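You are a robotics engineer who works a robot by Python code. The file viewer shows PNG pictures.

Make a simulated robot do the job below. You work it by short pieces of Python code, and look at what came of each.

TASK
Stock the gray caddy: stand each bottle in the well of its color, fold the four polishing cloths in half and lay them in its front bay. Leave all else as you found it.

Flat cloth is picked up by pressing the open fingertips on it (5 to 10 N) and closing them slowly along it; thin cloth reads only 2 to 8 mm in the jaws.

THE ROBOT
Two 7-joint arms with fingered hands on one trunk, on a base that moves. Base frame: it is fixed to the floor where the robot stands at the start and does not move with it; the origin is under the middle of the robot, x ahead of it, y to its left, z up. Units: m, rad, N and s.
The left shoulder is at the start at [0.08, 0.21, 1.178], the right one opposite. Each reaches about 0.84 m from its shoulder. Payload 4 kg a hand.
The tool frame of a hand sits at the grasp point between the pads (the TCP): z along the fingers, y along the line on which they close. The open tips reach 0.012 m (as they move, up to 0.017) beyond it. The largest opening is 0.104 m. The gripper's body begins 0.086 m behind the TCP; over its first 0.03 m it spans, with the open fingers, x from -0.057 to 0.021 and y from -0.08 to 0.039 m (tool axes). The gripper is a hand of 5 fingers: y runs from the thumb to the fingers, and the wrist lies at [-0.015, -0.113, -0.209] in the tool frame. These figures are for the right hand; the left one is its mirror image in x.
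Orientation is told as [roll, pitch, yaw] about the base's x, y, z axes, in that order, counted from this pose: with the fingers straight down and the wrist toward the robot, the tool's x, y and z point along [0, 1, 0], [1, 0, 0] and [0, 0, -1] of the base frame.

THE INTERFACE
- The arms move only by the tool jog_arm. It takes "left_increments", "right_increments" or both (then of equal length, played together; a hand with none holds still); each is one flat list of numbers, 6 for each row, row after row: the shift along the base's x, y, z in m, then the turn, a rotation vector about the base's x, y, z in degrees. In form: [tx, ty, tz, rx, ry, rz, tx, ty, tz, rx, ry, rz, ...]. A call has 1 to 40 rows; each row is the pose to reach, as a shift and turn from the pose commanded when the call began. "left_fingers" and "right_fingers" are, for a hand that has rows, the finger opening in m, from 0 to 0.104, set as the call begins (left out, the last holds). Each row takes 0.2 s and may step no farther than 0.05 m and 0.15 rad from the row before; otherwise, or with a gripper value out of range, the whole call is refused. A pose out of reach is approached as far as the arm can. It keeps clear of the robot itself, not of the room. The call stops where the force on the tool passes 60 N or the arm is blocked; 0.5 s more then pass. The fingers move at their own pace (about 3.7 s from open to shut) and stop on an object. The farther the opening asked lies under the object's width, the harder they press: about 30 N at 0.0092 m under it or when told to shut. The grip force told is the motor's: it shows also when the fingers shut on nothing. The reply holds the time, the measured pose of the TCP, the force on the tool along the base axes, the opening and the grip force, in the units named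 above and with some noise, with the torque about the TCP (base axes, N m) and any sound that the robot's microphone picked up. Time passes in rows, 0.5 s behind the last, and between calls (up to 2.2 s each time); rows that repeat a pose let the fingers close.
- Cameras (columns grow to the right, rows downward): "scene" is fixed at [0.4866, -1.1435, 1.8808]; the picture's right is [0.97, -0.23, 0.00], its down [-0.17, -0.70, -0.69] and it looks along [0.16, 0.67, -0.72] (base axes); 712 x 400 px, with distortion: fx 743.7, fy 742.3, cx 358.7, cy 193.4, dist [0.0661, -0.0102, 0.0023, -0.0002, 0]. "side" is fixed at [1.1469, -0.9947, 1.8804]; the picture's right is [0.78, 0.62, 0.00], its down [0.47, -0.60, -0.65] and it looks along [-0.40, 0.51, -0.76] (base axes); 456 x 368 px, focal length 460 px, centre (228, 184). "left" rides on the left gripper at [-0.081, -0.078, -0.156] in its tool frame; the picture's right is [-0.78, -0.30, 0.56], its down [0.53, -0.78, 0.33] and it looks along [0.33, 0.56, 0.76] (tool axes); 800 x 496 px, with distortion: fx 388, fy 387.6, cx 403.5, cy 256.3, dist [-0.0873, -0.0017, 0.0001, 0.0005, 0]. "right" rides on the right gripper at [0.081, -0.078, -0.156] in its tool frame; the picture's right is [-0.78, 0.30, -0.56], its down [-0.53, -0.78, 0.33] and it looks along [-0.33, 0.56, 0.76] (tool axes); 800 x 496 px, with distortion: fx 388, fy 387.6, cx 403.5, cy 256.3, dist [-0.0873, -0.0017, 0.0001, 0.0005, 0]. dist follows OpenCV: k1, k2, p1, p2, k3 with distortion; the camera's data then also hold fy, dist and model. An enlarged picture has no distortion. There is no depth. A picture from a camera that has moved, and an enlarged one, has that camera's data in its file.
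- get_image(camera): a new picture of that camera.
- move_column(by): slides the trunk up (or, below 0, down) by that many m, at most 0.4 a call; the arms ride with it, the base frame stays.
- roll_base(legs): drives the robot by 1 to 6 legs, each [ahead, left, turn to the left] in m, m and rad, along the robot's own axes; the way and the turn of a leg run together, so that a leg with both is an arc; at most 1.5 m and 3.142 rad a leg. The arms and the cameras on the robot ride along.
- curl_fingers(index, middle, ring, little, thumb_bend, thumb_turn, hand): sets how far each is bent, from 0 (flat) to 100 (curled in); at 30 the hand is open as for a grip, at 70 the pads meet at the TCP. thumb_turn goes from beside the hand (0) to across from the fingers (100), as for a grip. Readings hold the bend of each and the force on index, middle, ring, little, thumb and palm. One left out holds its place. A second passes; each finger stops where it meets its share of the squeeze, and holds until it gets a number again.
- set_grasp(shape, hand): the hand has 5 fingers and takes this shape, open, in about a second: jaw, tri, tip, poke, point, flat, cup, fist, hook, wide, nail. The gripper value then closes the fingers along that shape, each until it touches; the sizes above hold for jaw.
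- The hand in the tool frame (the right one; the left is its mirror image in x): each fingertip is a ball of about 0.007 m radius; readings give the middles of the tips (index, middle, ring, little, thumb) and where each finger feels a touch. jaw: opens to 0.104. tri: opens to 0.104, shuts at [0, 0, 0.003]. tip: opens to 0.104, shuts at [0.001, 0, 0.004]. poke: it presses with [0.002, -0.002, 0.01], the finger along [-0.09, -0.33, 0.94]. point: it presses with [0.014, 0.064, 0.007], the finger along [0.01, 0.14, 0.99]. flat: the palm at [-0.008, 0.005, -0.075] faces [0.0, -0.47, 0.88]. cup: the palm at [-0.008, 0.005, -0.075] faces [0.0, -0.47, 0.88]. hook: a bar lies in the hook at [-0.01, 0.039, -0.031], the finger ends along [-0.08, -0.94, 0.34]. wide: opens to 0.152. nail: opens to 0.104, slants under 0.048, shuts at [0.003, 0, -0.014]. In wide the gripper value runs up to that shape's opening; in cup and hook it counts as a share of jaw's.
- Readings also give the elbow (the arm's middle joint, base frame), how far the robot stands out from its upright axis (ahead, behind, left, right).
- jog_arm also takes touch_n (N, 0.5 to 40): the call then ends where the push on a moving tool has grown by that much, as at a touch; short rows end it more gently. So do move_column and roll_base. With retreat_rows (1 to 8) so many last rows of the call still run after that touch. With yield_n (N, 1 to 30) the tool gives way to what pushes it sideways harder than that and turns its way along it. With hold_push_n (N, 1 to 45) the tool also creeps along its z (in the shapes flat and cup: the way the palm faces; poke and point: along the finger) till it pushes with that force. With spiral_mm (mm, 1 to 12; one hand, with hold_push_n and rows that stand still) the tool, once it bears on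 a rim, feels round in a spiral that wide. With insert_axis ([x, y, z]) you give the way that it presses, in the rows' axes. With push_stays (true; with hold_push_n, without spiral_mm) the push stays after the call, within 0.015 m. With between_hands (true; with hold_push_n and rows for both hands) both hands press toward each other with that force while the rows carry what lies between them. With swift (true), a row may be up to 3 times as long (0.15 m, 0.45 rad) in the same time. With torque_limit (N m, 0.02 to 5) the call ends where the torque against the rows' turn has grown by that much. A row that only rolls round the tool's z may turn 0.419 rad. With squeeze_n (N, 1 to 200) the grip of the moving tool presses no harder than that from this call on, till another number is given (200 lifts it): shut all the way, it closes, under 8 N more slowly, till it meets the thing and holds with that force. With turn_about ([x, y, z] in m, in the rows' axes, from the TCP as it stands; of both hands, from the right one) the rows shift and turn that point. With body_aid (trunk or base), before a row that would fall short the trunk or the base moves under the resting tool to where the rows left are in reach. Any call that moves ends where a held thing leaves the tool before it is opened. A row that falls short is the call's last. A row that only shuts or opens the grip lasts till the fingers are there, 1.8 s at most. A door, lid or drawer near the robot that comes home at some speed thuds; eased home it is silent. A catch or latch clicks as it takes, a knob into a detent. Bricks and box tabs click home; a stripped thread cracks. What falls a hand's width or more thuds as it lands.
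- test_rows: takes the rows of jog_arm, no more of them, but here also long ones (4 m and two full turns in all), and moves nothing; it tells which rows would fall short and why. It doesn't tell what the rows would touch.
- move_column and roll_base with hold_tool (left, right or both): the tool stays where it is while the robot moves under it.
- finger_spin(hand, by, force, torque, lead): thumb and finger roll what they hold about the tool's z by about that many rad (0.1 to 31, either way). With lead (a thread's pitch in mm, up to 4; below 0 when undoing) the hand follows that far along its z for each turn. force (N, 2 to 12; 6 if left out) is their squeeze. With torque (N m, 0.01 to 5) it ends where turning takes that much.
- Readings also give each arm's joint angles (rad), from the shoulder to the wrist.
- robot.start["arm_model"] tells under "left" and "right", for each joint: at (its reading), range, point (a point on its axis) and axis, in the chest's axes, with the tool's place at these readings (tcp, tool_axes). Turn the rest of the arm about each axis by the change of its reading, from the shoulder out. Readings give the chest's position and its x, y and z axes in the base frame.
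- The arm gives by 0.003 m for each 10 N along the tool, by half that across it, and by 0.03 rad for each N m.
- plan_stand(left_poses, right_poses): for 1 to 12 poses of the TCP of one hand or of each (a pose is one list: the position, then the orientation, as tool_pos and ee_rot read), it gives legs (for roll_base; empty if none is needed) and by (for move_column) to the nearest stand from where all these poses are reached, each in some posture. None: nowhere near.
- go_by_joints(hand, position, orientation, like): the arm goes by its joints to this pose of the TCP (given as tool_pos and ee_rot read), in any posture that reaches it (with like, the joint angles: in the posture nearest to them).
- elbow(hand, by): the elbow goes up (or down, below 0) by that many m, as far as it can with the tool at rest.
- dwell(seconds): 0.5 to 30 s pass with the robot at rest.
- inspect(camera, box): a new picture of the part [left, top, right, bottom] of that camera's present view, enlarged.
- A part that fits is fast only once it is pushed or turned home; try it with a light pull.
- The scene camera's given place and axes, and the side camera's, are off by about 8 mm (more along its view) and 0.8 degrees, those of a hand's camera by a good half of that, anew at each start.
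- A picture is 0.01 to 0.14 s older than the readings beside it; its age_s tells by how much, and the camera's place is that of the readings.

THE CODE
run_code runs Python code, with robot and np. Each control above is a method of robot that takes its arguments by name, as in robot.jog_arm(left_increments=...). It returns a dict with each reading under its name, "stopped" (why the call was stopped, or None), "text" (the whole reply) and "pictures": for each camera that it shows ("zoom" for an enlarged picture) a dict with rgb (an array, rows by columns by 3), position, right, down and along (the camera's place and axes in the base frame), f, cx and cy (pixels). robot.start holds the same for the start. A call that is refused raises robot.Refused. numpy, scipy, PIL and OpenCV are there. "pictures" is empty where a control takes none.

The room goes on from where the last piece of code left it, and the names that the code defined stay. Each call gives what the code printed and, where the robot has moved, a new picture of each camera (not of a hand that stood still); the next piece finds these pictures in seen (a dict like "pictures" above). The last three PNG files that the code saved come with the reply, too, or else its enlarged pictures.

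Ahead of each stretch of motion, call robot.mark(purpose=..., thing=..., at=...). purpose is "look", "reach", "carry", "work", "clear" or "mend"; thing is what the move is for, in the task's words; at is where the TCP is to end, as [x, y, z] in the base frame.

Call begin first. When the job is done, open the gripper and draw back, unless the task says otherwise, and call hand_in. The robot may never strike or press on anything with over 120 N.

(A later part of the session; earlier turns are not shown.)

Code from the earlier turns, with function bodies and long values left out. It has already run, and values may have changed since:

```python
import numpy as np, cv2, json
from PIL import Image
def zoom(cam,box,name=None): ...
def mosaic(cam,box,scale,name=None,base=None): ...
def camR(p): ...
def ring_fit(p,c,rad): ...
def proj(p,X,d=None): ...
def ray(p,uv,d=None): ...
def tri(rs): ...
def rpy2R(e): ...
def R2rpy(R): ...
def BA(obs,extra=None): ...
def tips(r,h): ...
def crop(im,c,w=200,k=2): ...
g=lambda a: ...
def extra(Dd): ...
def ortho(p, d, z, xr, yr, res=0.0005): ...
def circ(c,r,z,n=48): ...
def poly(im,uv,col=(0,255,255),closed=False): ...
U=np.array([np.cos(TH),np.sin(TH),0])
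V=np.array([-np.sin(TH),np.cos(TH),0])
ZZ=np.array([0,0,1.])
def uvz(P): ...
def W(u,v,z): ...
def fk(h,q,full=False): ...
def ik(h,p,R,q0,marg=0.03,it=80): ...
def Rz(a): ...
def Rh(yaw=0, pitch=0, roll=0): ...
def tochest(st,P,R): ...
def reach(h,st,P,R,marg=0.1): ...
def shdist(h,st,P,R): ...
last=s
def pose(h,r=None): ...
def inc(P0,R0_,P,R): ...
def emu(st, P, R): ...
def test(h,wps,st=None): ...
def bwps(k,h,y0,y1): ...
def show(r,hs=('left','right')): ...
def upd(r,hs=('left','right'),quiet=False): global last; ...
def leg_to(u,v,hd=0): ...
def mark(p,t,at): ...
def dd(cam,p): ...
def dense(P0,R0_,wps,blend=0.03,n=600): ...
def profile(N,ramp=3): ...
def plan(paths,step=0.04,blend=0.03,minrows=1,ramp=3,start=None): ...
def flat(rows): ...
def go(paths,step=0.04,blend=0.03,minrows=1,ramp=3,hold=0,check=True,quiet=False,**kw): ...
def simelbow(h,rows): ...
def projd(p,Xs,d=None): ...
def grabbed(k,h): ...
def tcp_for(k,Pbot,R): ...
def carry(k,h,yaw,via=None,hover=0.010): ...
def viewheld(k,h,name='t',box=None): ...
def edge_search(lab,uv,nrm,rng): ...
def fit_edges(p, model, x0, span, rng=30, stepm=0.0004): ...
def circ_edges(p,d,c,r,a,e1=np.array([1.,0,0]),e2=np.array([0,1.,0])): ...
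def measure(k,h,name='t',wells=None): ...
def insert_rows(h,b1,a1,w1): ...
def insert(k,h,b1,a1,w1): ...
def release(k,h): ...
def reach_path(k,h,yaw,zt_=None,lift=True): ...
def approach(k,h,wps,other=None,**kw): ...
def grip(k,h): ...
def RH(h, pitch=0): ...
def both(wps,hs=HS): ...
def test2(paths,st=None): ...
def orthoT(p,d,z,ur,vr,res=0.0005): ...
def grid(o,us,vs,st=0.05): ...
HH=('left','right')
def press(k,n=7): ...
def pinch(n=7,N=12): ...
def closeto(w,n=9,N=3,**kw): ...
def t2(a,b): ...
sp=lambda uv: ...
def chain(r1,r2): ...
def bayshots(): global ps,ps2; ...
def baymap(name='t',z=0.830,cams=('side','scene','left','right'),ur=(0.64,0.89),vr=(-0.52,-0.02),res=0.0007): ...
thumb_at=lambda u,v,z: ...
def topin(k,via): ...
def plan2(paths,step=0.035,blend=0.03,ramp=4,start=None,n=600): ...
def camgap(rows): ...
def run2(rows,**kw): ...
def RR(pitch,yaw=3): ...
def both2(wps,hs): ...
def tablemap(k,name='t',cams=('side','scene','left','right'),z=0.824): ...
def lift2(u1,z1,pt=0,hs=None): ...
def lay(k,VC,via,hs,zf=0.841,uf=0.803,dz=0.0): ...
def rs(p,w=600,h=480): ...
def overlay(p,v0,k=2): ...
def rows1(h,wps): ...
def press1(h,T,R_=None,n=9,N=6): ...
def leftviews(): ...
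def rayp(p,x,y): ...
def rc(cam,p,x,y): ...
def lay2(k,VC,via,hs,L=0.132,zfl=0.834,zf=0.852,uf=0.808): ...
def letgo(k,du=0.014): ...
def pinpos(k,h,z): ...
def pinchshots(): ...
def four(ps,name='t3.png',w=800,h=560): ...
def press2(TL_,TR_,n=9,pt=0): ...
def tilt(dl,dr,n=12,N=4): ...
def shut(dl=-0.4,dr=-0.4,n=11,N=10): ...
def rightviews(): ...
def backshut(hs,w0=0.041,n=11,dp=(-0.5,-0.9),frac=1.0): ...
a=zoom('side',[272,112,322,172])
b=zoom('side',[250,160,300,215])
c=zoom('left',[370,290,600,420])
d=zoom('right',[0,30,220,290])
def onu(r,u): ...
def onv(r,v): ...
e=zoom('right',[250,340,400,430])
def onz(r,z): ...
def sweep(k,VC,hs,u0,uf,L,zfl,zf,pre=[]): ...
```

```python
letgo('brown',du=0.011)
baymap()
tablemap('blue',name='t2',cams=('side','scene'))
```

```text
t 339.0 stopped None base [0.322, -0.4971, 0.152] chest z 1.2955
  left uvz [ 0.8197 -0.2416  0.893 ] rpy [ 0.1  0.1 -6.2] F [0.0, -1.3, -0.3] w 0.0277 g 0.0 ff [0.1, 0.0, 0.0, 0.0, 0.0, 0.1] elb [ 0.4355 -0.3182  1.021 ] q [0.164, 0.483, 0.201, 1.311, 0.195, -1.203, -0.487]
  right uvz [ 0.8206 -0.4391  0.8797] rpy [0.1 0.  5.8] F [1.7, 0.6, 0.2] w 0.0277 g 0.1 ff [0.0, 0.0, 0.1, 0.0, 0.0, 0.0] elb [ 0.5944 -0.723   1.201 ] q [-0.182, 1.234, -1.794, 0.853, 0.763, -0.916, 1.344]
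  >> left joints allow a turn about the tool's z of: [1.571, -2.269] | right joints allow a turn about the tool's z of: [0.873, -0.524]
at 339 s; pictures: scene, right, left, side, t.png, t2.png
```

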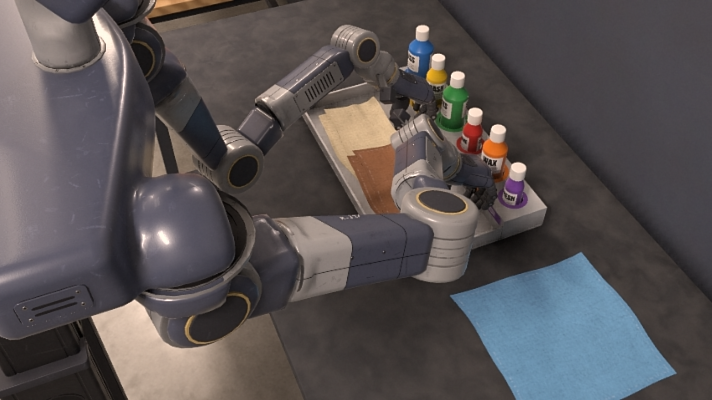

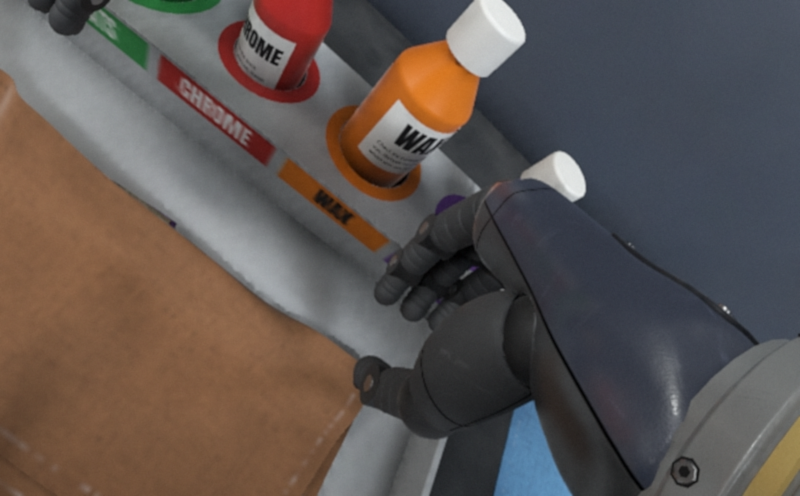

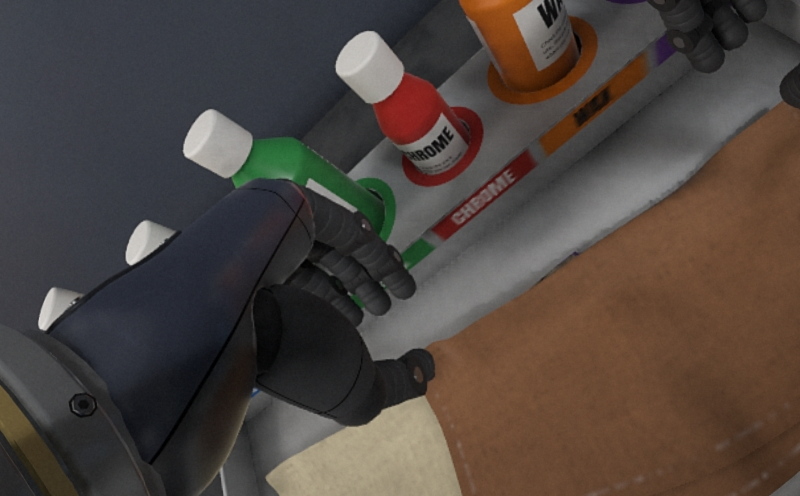

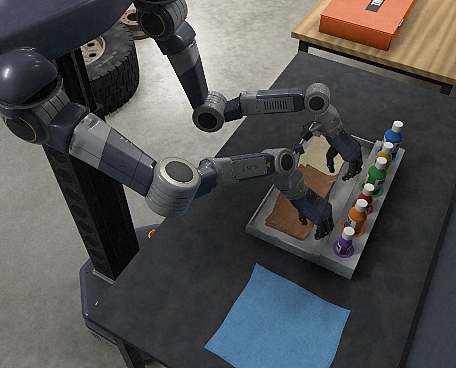

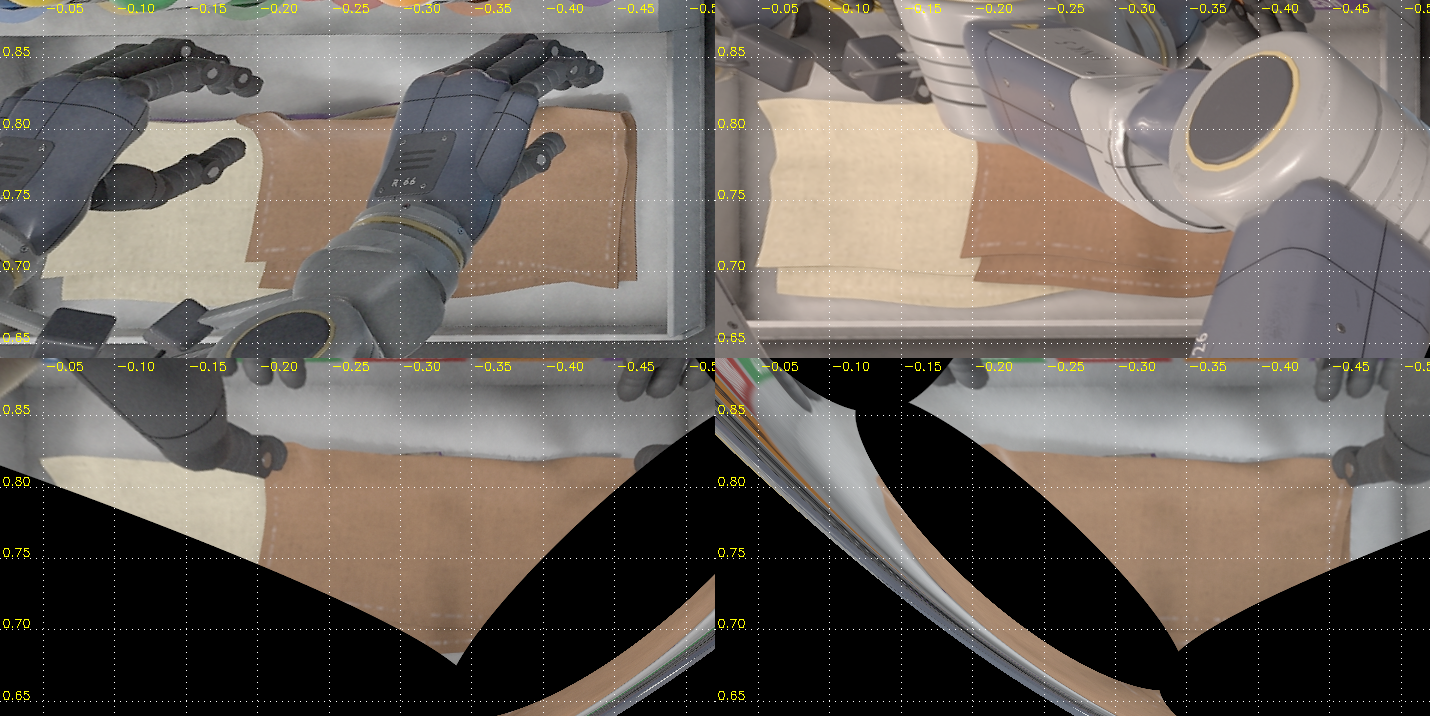

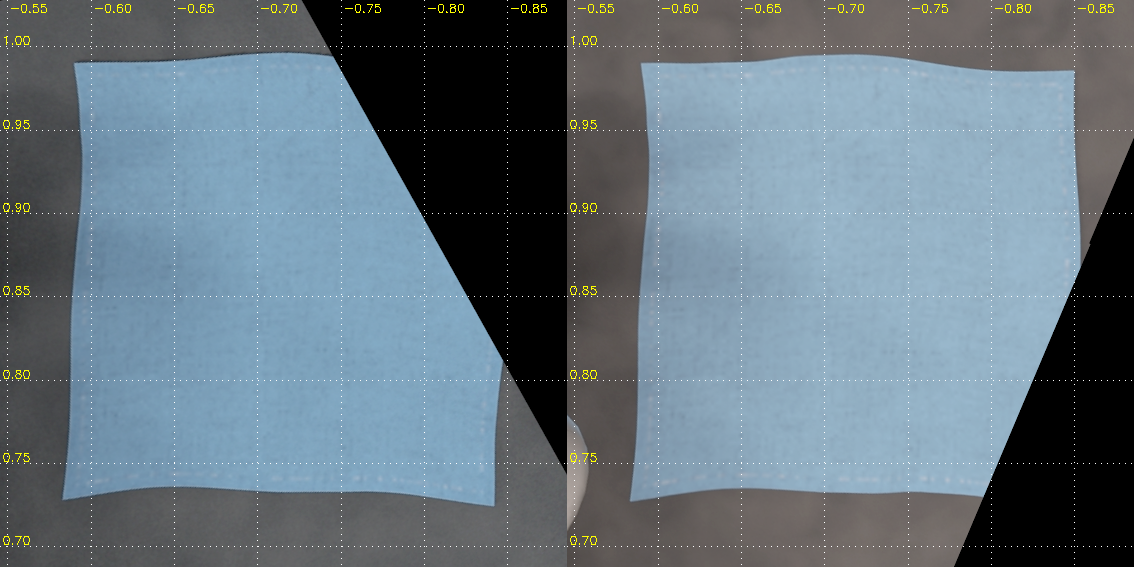

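```python
show(last)
k='blue';PT=0.7
TL_=W(0.8655,-0.618,0.835);TR_=W(0.858,-0.826,0.835)
mark('reach','blue polishing cloth',TR_)
pth={}
for h,sg,T in(('left',1,TL_),('right',-1,TR_)):
    pth[h]=[(W(u,v+sg*0.104,z),RH(h,PT)) for u,v,z in[(0.793,-0.365,0.912),(0.793,-0.60,0.918),(0.822,-0.69,0.905)]]+[(T+0.04*ZZ,RH(h,PT)),(T+0.003*ZZ,RH(h,PT))]
run2(plan2(pth,0.035,0.03,ramp=4),left_fingers=0.046,right_fingers=0.046)
mark('work','blue polishing cloth',TR_)
press2(TL_,TR_,n=11,pt=PT)
pinchshots();tablemap(k)
```

```text
t 339.0 stopped None base [0.322, -0.4971, 0.152] chest z 1.2955
  left uvz [ 0.8197 -0.2416  0.893 ] rpy [ 0.1  0.1 -6.2] F [0.0, -1.3, -0.3] w 0.0277 g 0.0 ff [0.1, 0.0, 0.0, 0.0, 0.0, 0.1] elb [ 0.4355 -0.3182  1.021 ] q [0.164, 0.483, 0.201, 1.311, 0.195, -1.203, -0.487]
  right uvz [ 0.8206 -0.4391  0.8797] rpy [0.1 0.  5.8] F [1.7, 0.6, 0.2] w 0.0277 g 0.1 ff [0.0, 0.0, 0.1, 0.0, 0.0, 0.0] elb [ 0.5944 -0.723   1.201 ] q [-0.182, 1.234, -1.794, 0.853, 0.763, -0.916, 1.344]
  >> left joints allow a turn about the tool's z of: [1.571, -2.269] | right joints allow a turn about the tool's z of: [0.873, -0.524]
rows 17 camera gap 0.055
t 343.6 stopped None base [0.322, -0.4972, 0.152] chest z 1.2952
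  left uvz [ 0.8663 -0.6184  0.8381] rpy [ 0.2 -0.9 -6. ] F [0.8, -1.0, -0.8] w 0.0448 g 0.0 ff [0.1, 0.1, 0.0, 0.0, 0.0, 0.1] elb [ 0.4951 -0.4313  1.076 ] q [-0.499, 0.82, -0.086, 0.588, -0.311, -0.829, 0.621]
  right uvz [ 0.8579 -0.826   0.8379] rpy [-0.1 -0.9  5.9] F [-0.2, -0.6, -0.5] w 0.0461 g 0.2 ff [0.1, 0.1, 0.1, 0.1, 0.0, 0.1] elb [ 0.5188 -0.9569  1.222 ] q [0.709, 1.288, -2.128, 1.011, 1.114, -0.346, 0.677]
  >> left joints allow a turn about the tool's z of: [1.047, -0.524] | right joints allow a turn about the tool's z of: [1.745, 0.0]
t 345.5 stopped None base [0.322, -0.4972, 0.152] chest z 1.2952
  left uvz [ 0.8658 -0.6194  0.8326] rpy [ 0.  -0.7 -6. ] F [-1.5, -0.1, 10.4] w 0.0464 g 0.0 ff [0.0, 0.0, 0.1, 0.0, 0.0, 0.0] elb [ 0.4987 -0.4339  1.081 ] q [-0.501, 0.843, -0.086, 0.529, -0.311, -0.798, 0.632]
  right uvz [ 0.858  -0.8245  0.8321] rpy [-0.  -0.5  5.9] F [-0.3, -0.6, 10.4] w 0.047 g 0.0 ff [0.0, 0.0, 0.0, 0.1, 0.0, 0.0] elb [ 0.5227 -0.9515  1.217 ] q [0.684, 1.272, -2.129, 0.967, 1.175, -0.339, 0.62]
  >> left joints allow a turn about the tool's z of: [0.873, -0.524] | right joints allow a turn about the tool's z of: [0.0, 0.0]
[ 0.8955 -0.6287  0.8289  0.8969 -0.613   0.8287  0.8348 -0.6156  0.8288] [0.2, 0.16, 0.19]
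[ 0.8873 -0.8147  0.8288  0.8891 -0.8319  0.8283  0.8265 -0.8282  0.828 ] [-0.12, 0.23, 0.21]
at 346 s; pictures: scene, right, left, side, t2.png, t.png
```

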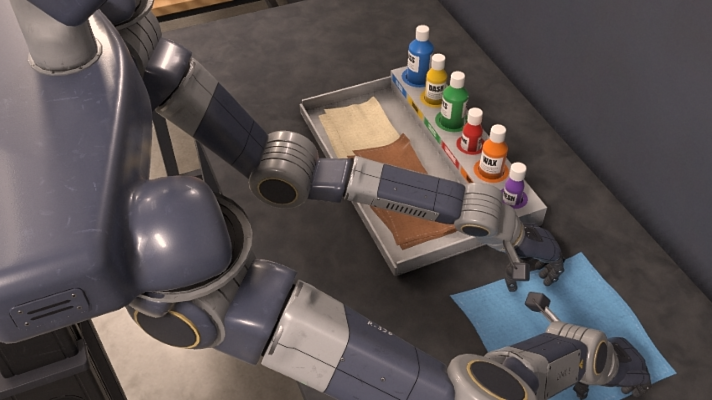

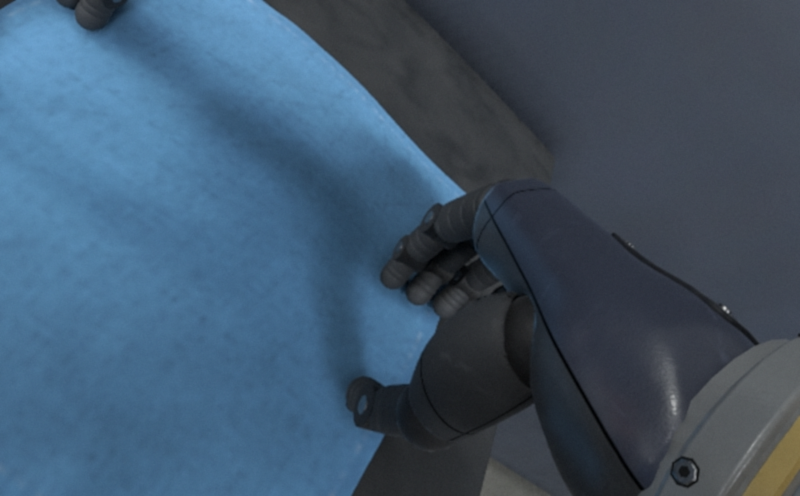

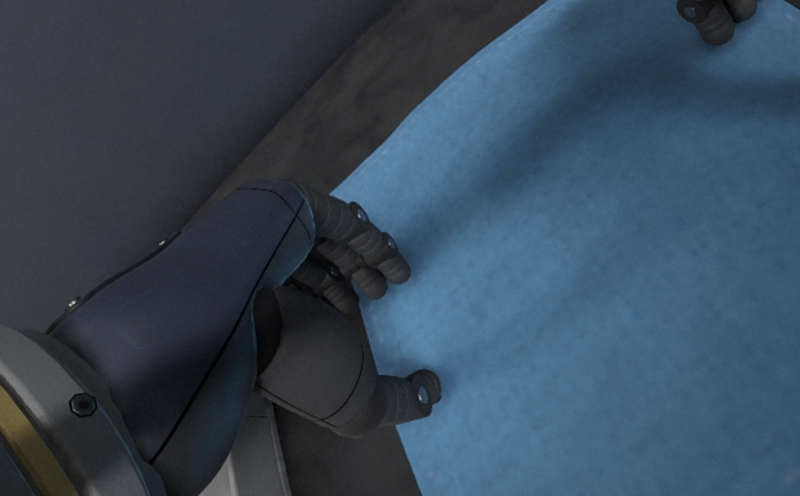

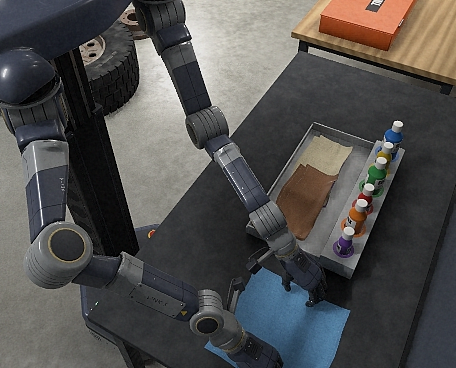

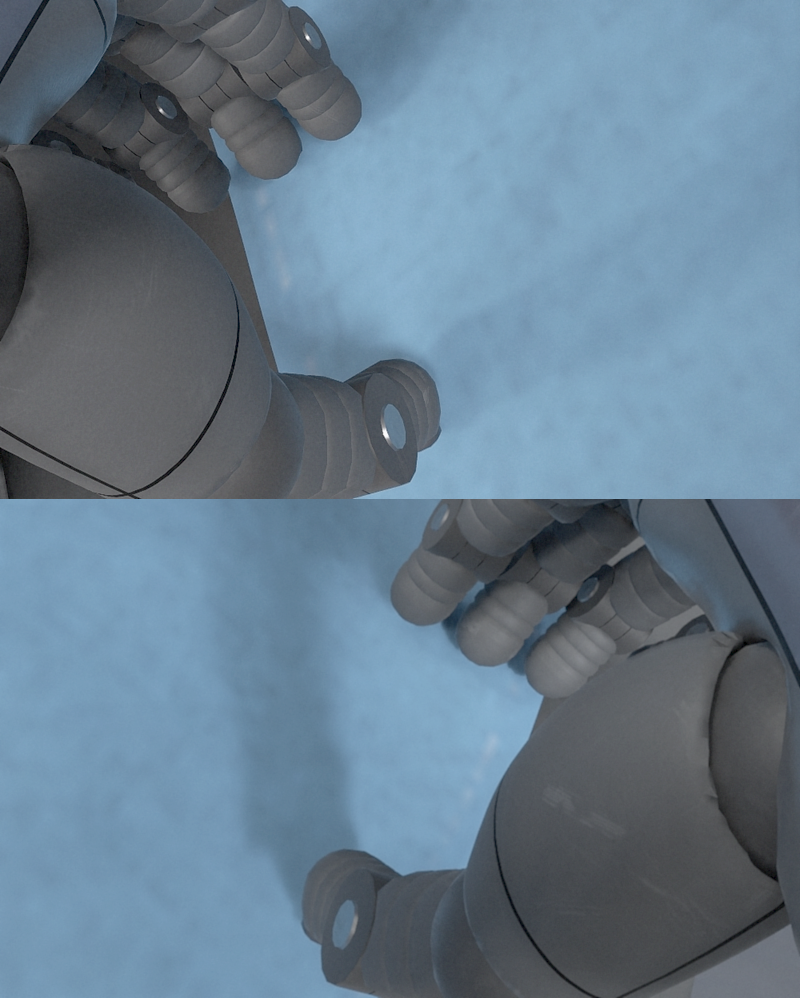

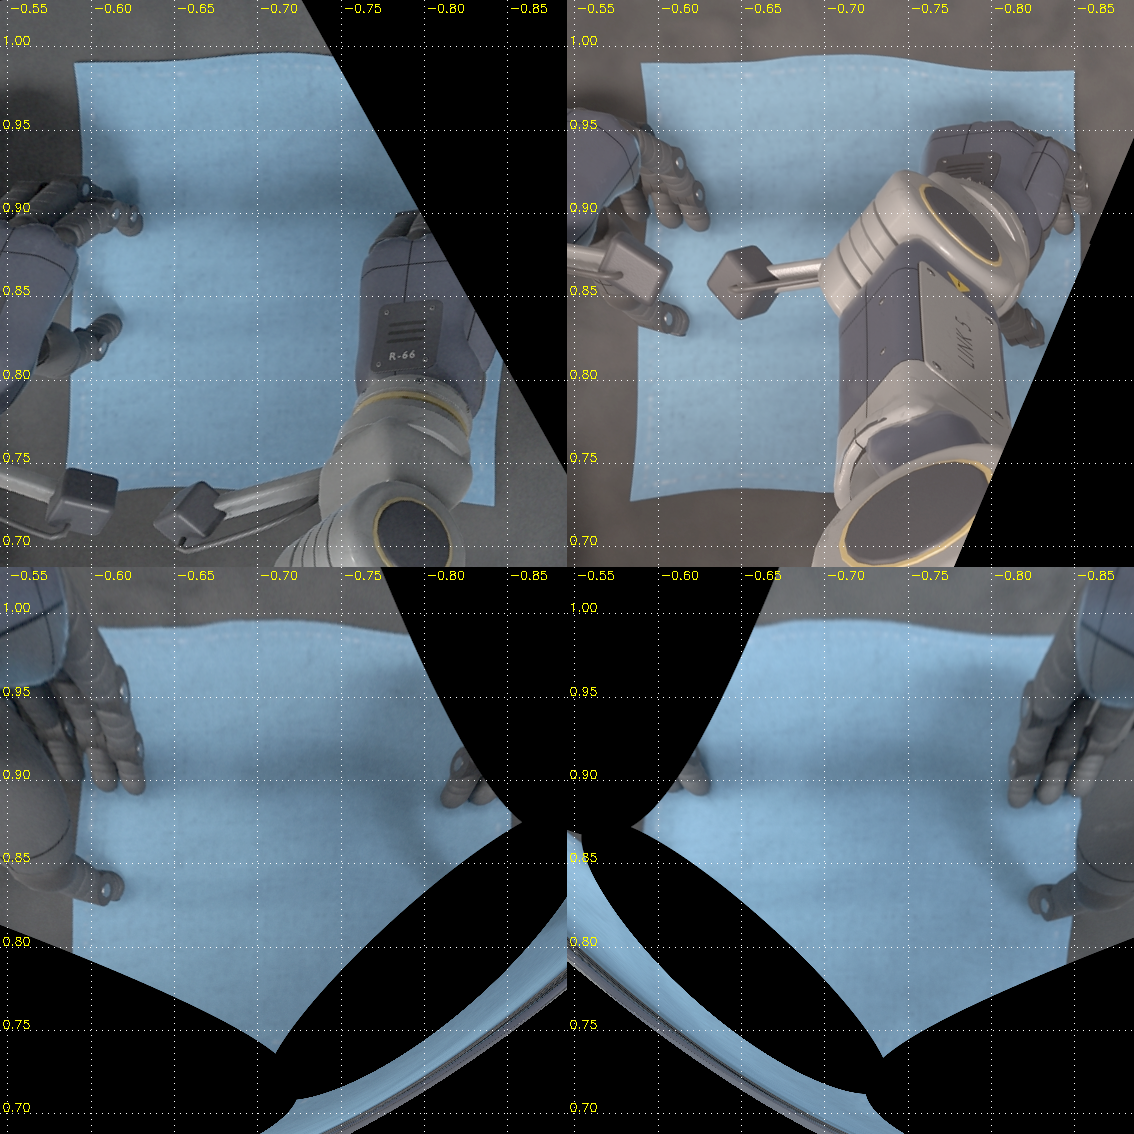

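```python
rr=np.array([np.r_[-U*0.018*(i+1)/8,V*(-0.4*(i+1)/8)] for i in range(8)])
print(robot.test_rows(**flat({'left':rr,'right':rr}))['text'].split('\nleft fingertips')[0])
backshut(HH,0.045,n=11,dp=(0.0,-0.4),frac=0.8)
pinchshots();tablemap(k)
```

```text
every row is in reach
t 348.0 stopped stopped in row 10 (left hand): the held thing left the tool; the commanded pose is now the measured one base [0.3218, -0.4971, 0.152] chest z 1.2951
  left uvz [ 0.8524 -0.6207  0.8331] rpy [-0.3 -1.9 -5.9] F [-2.0, 0.5, 3.6] w 0.0141 g 0.1 ff [0.1, 0.0, 0.1, 0.0, 0.1, 0.0] elb [ 0.4816 -0.427   1.064 ] q [-0.511, 0.761, -0.091, 0.663, -0.326, -0.834, 0.649]
  right uvz [ 0.8439 -0.8255  0.8327] rpy [ 0.1 -1.3  5.9] F [1.4, 0.8, 2.5] w 0.0064 g 24.6 ff [0.1, 0.0, 0.0, 0.0, 0.1, 0.0] elb [ 0.5062 -0.966   1.212 ] q [0.759, 1.255, -2.103, 1.061, 0.99, -0.358, 0.742]
  >> left joints allow a turn about the tool's z of: [1.047, -0.524] | right joints allow a turn about the tool's z of: [1.92, 0.0] | stopped in row 10 (left hand): the held thing left the tool; the commanded pose is now the measured one
[[-0.0054, 0.0131, 0.0039], [0.0112, 0.0265, 0.0041], [0.028, 0.001, 0.0003], [0.0432, 0.0028, -0.0123], [-0.0003, -0.0094, 0.0033]]
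[[0.0066, 0.0065, 0.004], [-0.0106, 0.0109, 0.0026], [-0.027, 0.0067, 0.0003], [-0.0431, 0.0087, -0.0111], [-0.002, 0.0001, -0.0019]]
at 348 s; pictures: scene, right, left, side, t2.png, t.png
```

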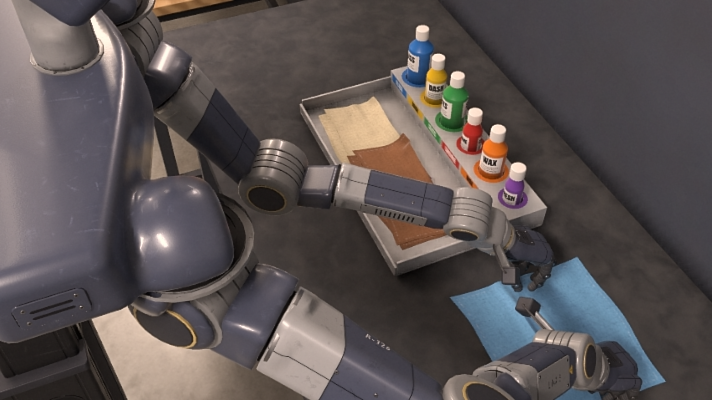

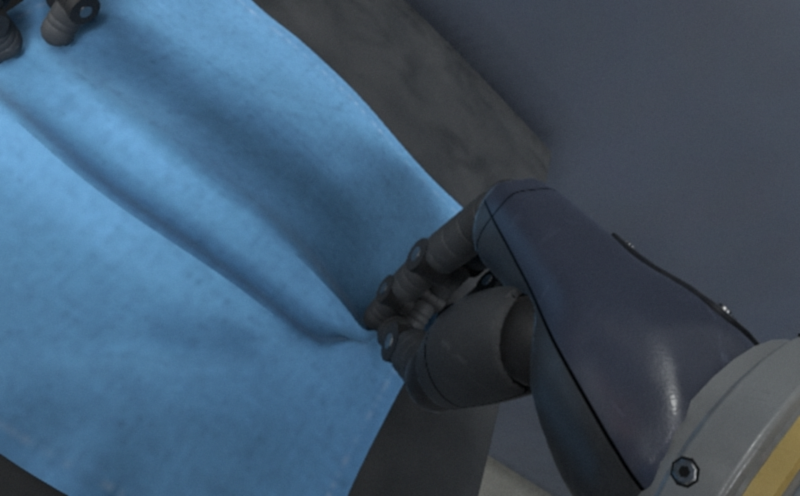

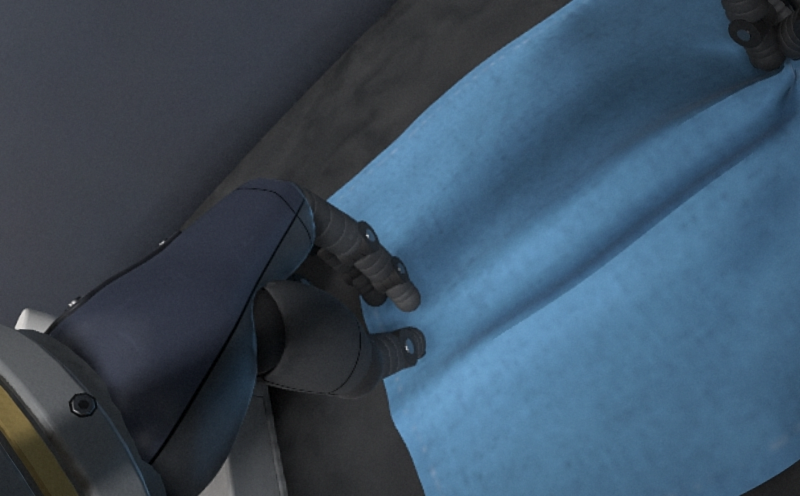

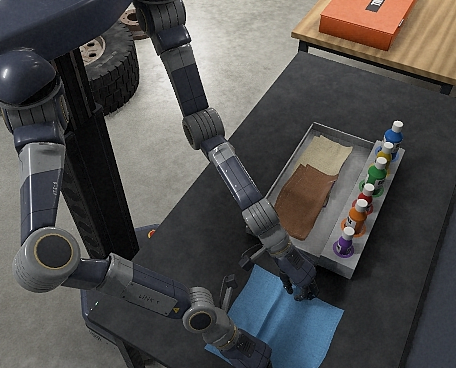

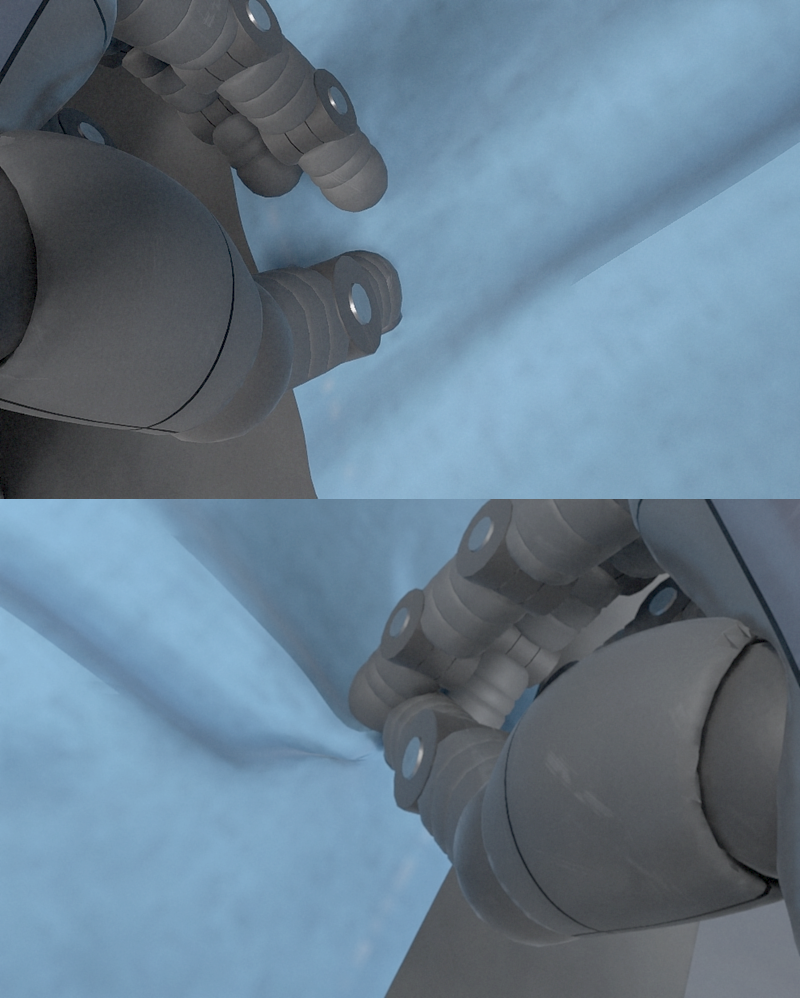

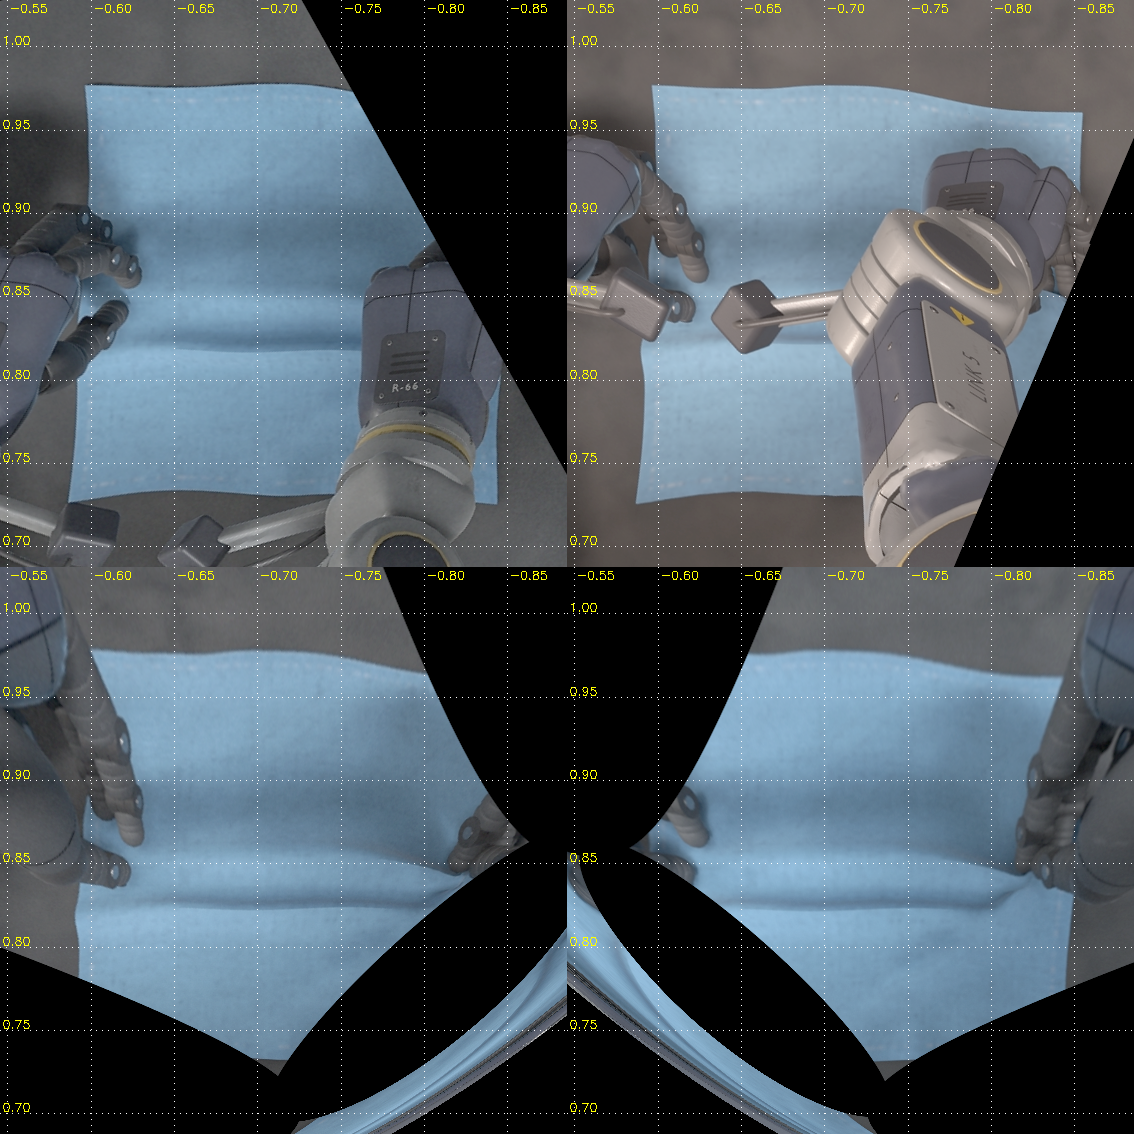

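```python
print(uvz(tips(last,'left')))
a=zoom('side',[255,268,325,325]);b=zoom('scene',[470,255,570,320]);c=zoom('right',[0,0,260,260]);d=zoom('left',[330,240,620,440])
def overlay2(p,v0,us,k=1.6):
    im=cv2.resize(g(p['rgb']),None,fx=k,fy=k,interpolation=cv2.INTER_CUBIC).copy()
    cam=p['cam']
    def pr(P):
        x=proj(p,np.array([P]),dd(cam,p))[0];return (int(k*x[0]),int(k*x[1]))
    for u in us:
        cv2.line(im,pr(W(u,v0,0.8227)),pr(W(u,v0,0.8327)),(255,0,0),1);cv2.putText(im,'%d'%round(u*100),pr(W(u,v0,0.8347)),0,0.4,(255,255,0),1)
    cv2.line(im,pr(W(us[0],v0,0.8227)),pr(W(us[-1],v0,0.8227)),(255,0,0),1)
    return {'rgb':im}
for p,n in zip((a,b,c,d),('side','scene','right','left')): p['cam']=n
us=np.arange(0.79,0.901,0.01)
def four2(ps,name='t3.png',w=800,h=560):
    def r_(im):
        k_=min(w/im.shape[1],h/im.shape[0]);im=cv2.resize(im,None,fx=k_,fy=k_,interpolation=cv2.INTER_AREA);o=np.zeros((h,w,3),np.uint8);o[:im.shape[0],:im.shape[1]]=im[:h,:w];return o
    Image.fromarray(np.vstack([np.hstack([r_(p['rgb']) for p in ps[i:i+2]]) for i in range(0,len(ps),2)])).save(name)
four2([overlay2(a,-0.594,us,1.6),overlay2(b,-0.594,us,1.15),overlay2(c,-0.594,us,1),overlay2(d,-0.594,us,1)])
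```

```text
[[ 0.8649 -0.6275  0.8297]
 [ 0.88   -0.6123  0.8298]
 [ 0.8563 -0.593   0.8327]
 [ 0.8592 -0.5779  0.8453]
 [ 0.8431 -0.6201  0.8295]]
at 348 s; pictures: t3.png
```

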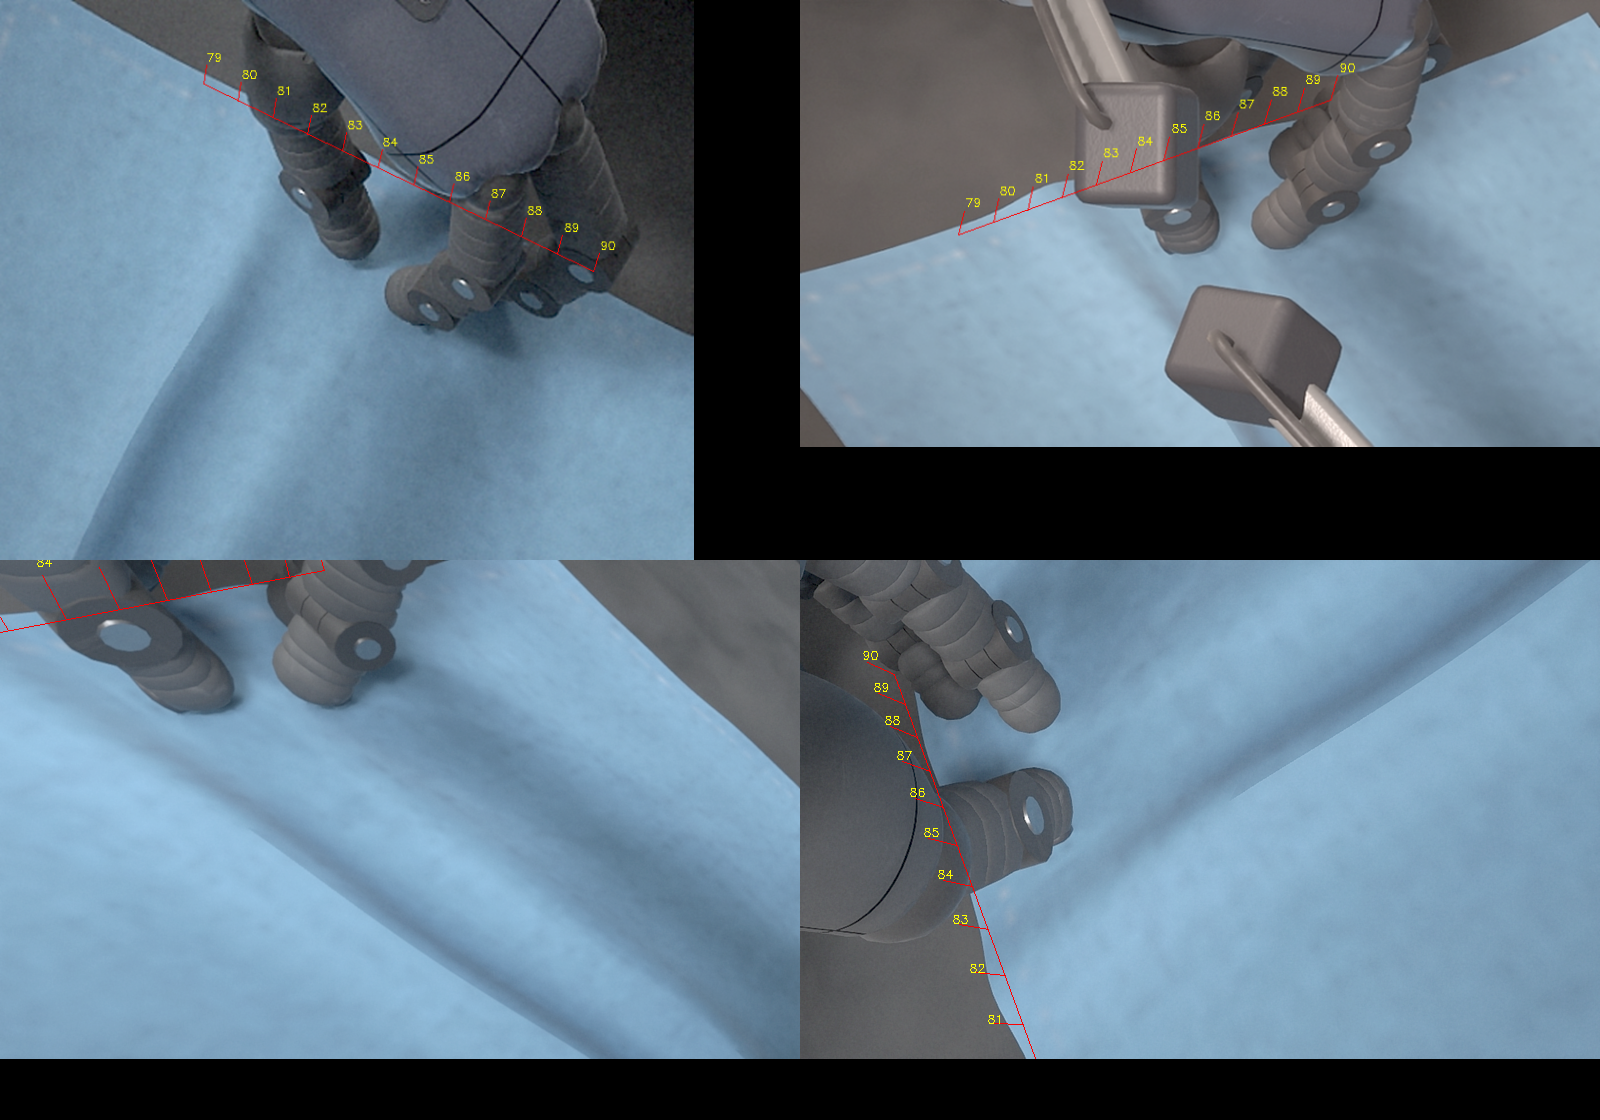

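```python
Rl=RH('left',1.1);T=W(0.849,-0.620,0.835)
mark('mend','blue polishing cloth',T)
wp=[(W(u,-0.620,z),Rl) for u,z in[(0.8525,0.841),(0.852,0.848),(0.851,0.850),(0.850,0.850),(0.849,0.849),(0.849,0.846),(0.849,0.842),(0.849,0.838)]]
upd(robot.jog_arm(left_increments=rows1('left',wp),left_fingers=0.050),('left',))
press1('left',T,Rl,n=11)
def blueviews():
    a=zoom('side',[255,268,325,325]);b=zoom('scene',[470,255,570,320]);c=zoom('right',[0,0,260,260]);d=zoom('left',[330,240,620,440])
    four([a,b,c,d])
blueviews();tablemap(k)
```

```text
t 350.2 stopped None base [0.3219, -0.4971, 0.152] chest z 1.2952
  left uvz [ 0.8494 -0.619   0.8357] rpy [-0.  -0.8 -6. ] F [0.6, -1.3, 0.1] w 0.0494 g 0.1 ff [0.1, 0.0, 0.1, 0.0, 0.0, 0.1] elb [ 0.4816 -0.427   1.064 ] q [-0.511, 0.759, -0.087, 0.684, -0.311, -0.869, 0.628]
  >> left joints allow a turn about the tool's z of: [1.222, -0.698]
t 352.1 stopped None base [0.3219, -0.4971, 0.152] chest z 1.2953
  left uvz [ 0.8503 -0.6207  0.8326] rpy [ 0.3 -0.9 -6.2] F [-2.6, 0.8, 12.0] w 0.051 g 0.0 ff [0.0, 0.0, 0.1, 0.0, 0.0, 0.0] elb [ 0.4842 -0.4295  1.067 ] q [-0.515, 0.775, -0.091, 0.641, -0.321, -0.846, 0.641]
  >> left joints allow a turn about the tool's z of: [1.047, -0.524]
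[ 0.8822 -0.6299  0.8299  0.8837 -0.6133  0.8291  0.8157 -0.6156  0.829 ]
at 352 s; pictures: scene, right, left, side, t3.png, t.png
```

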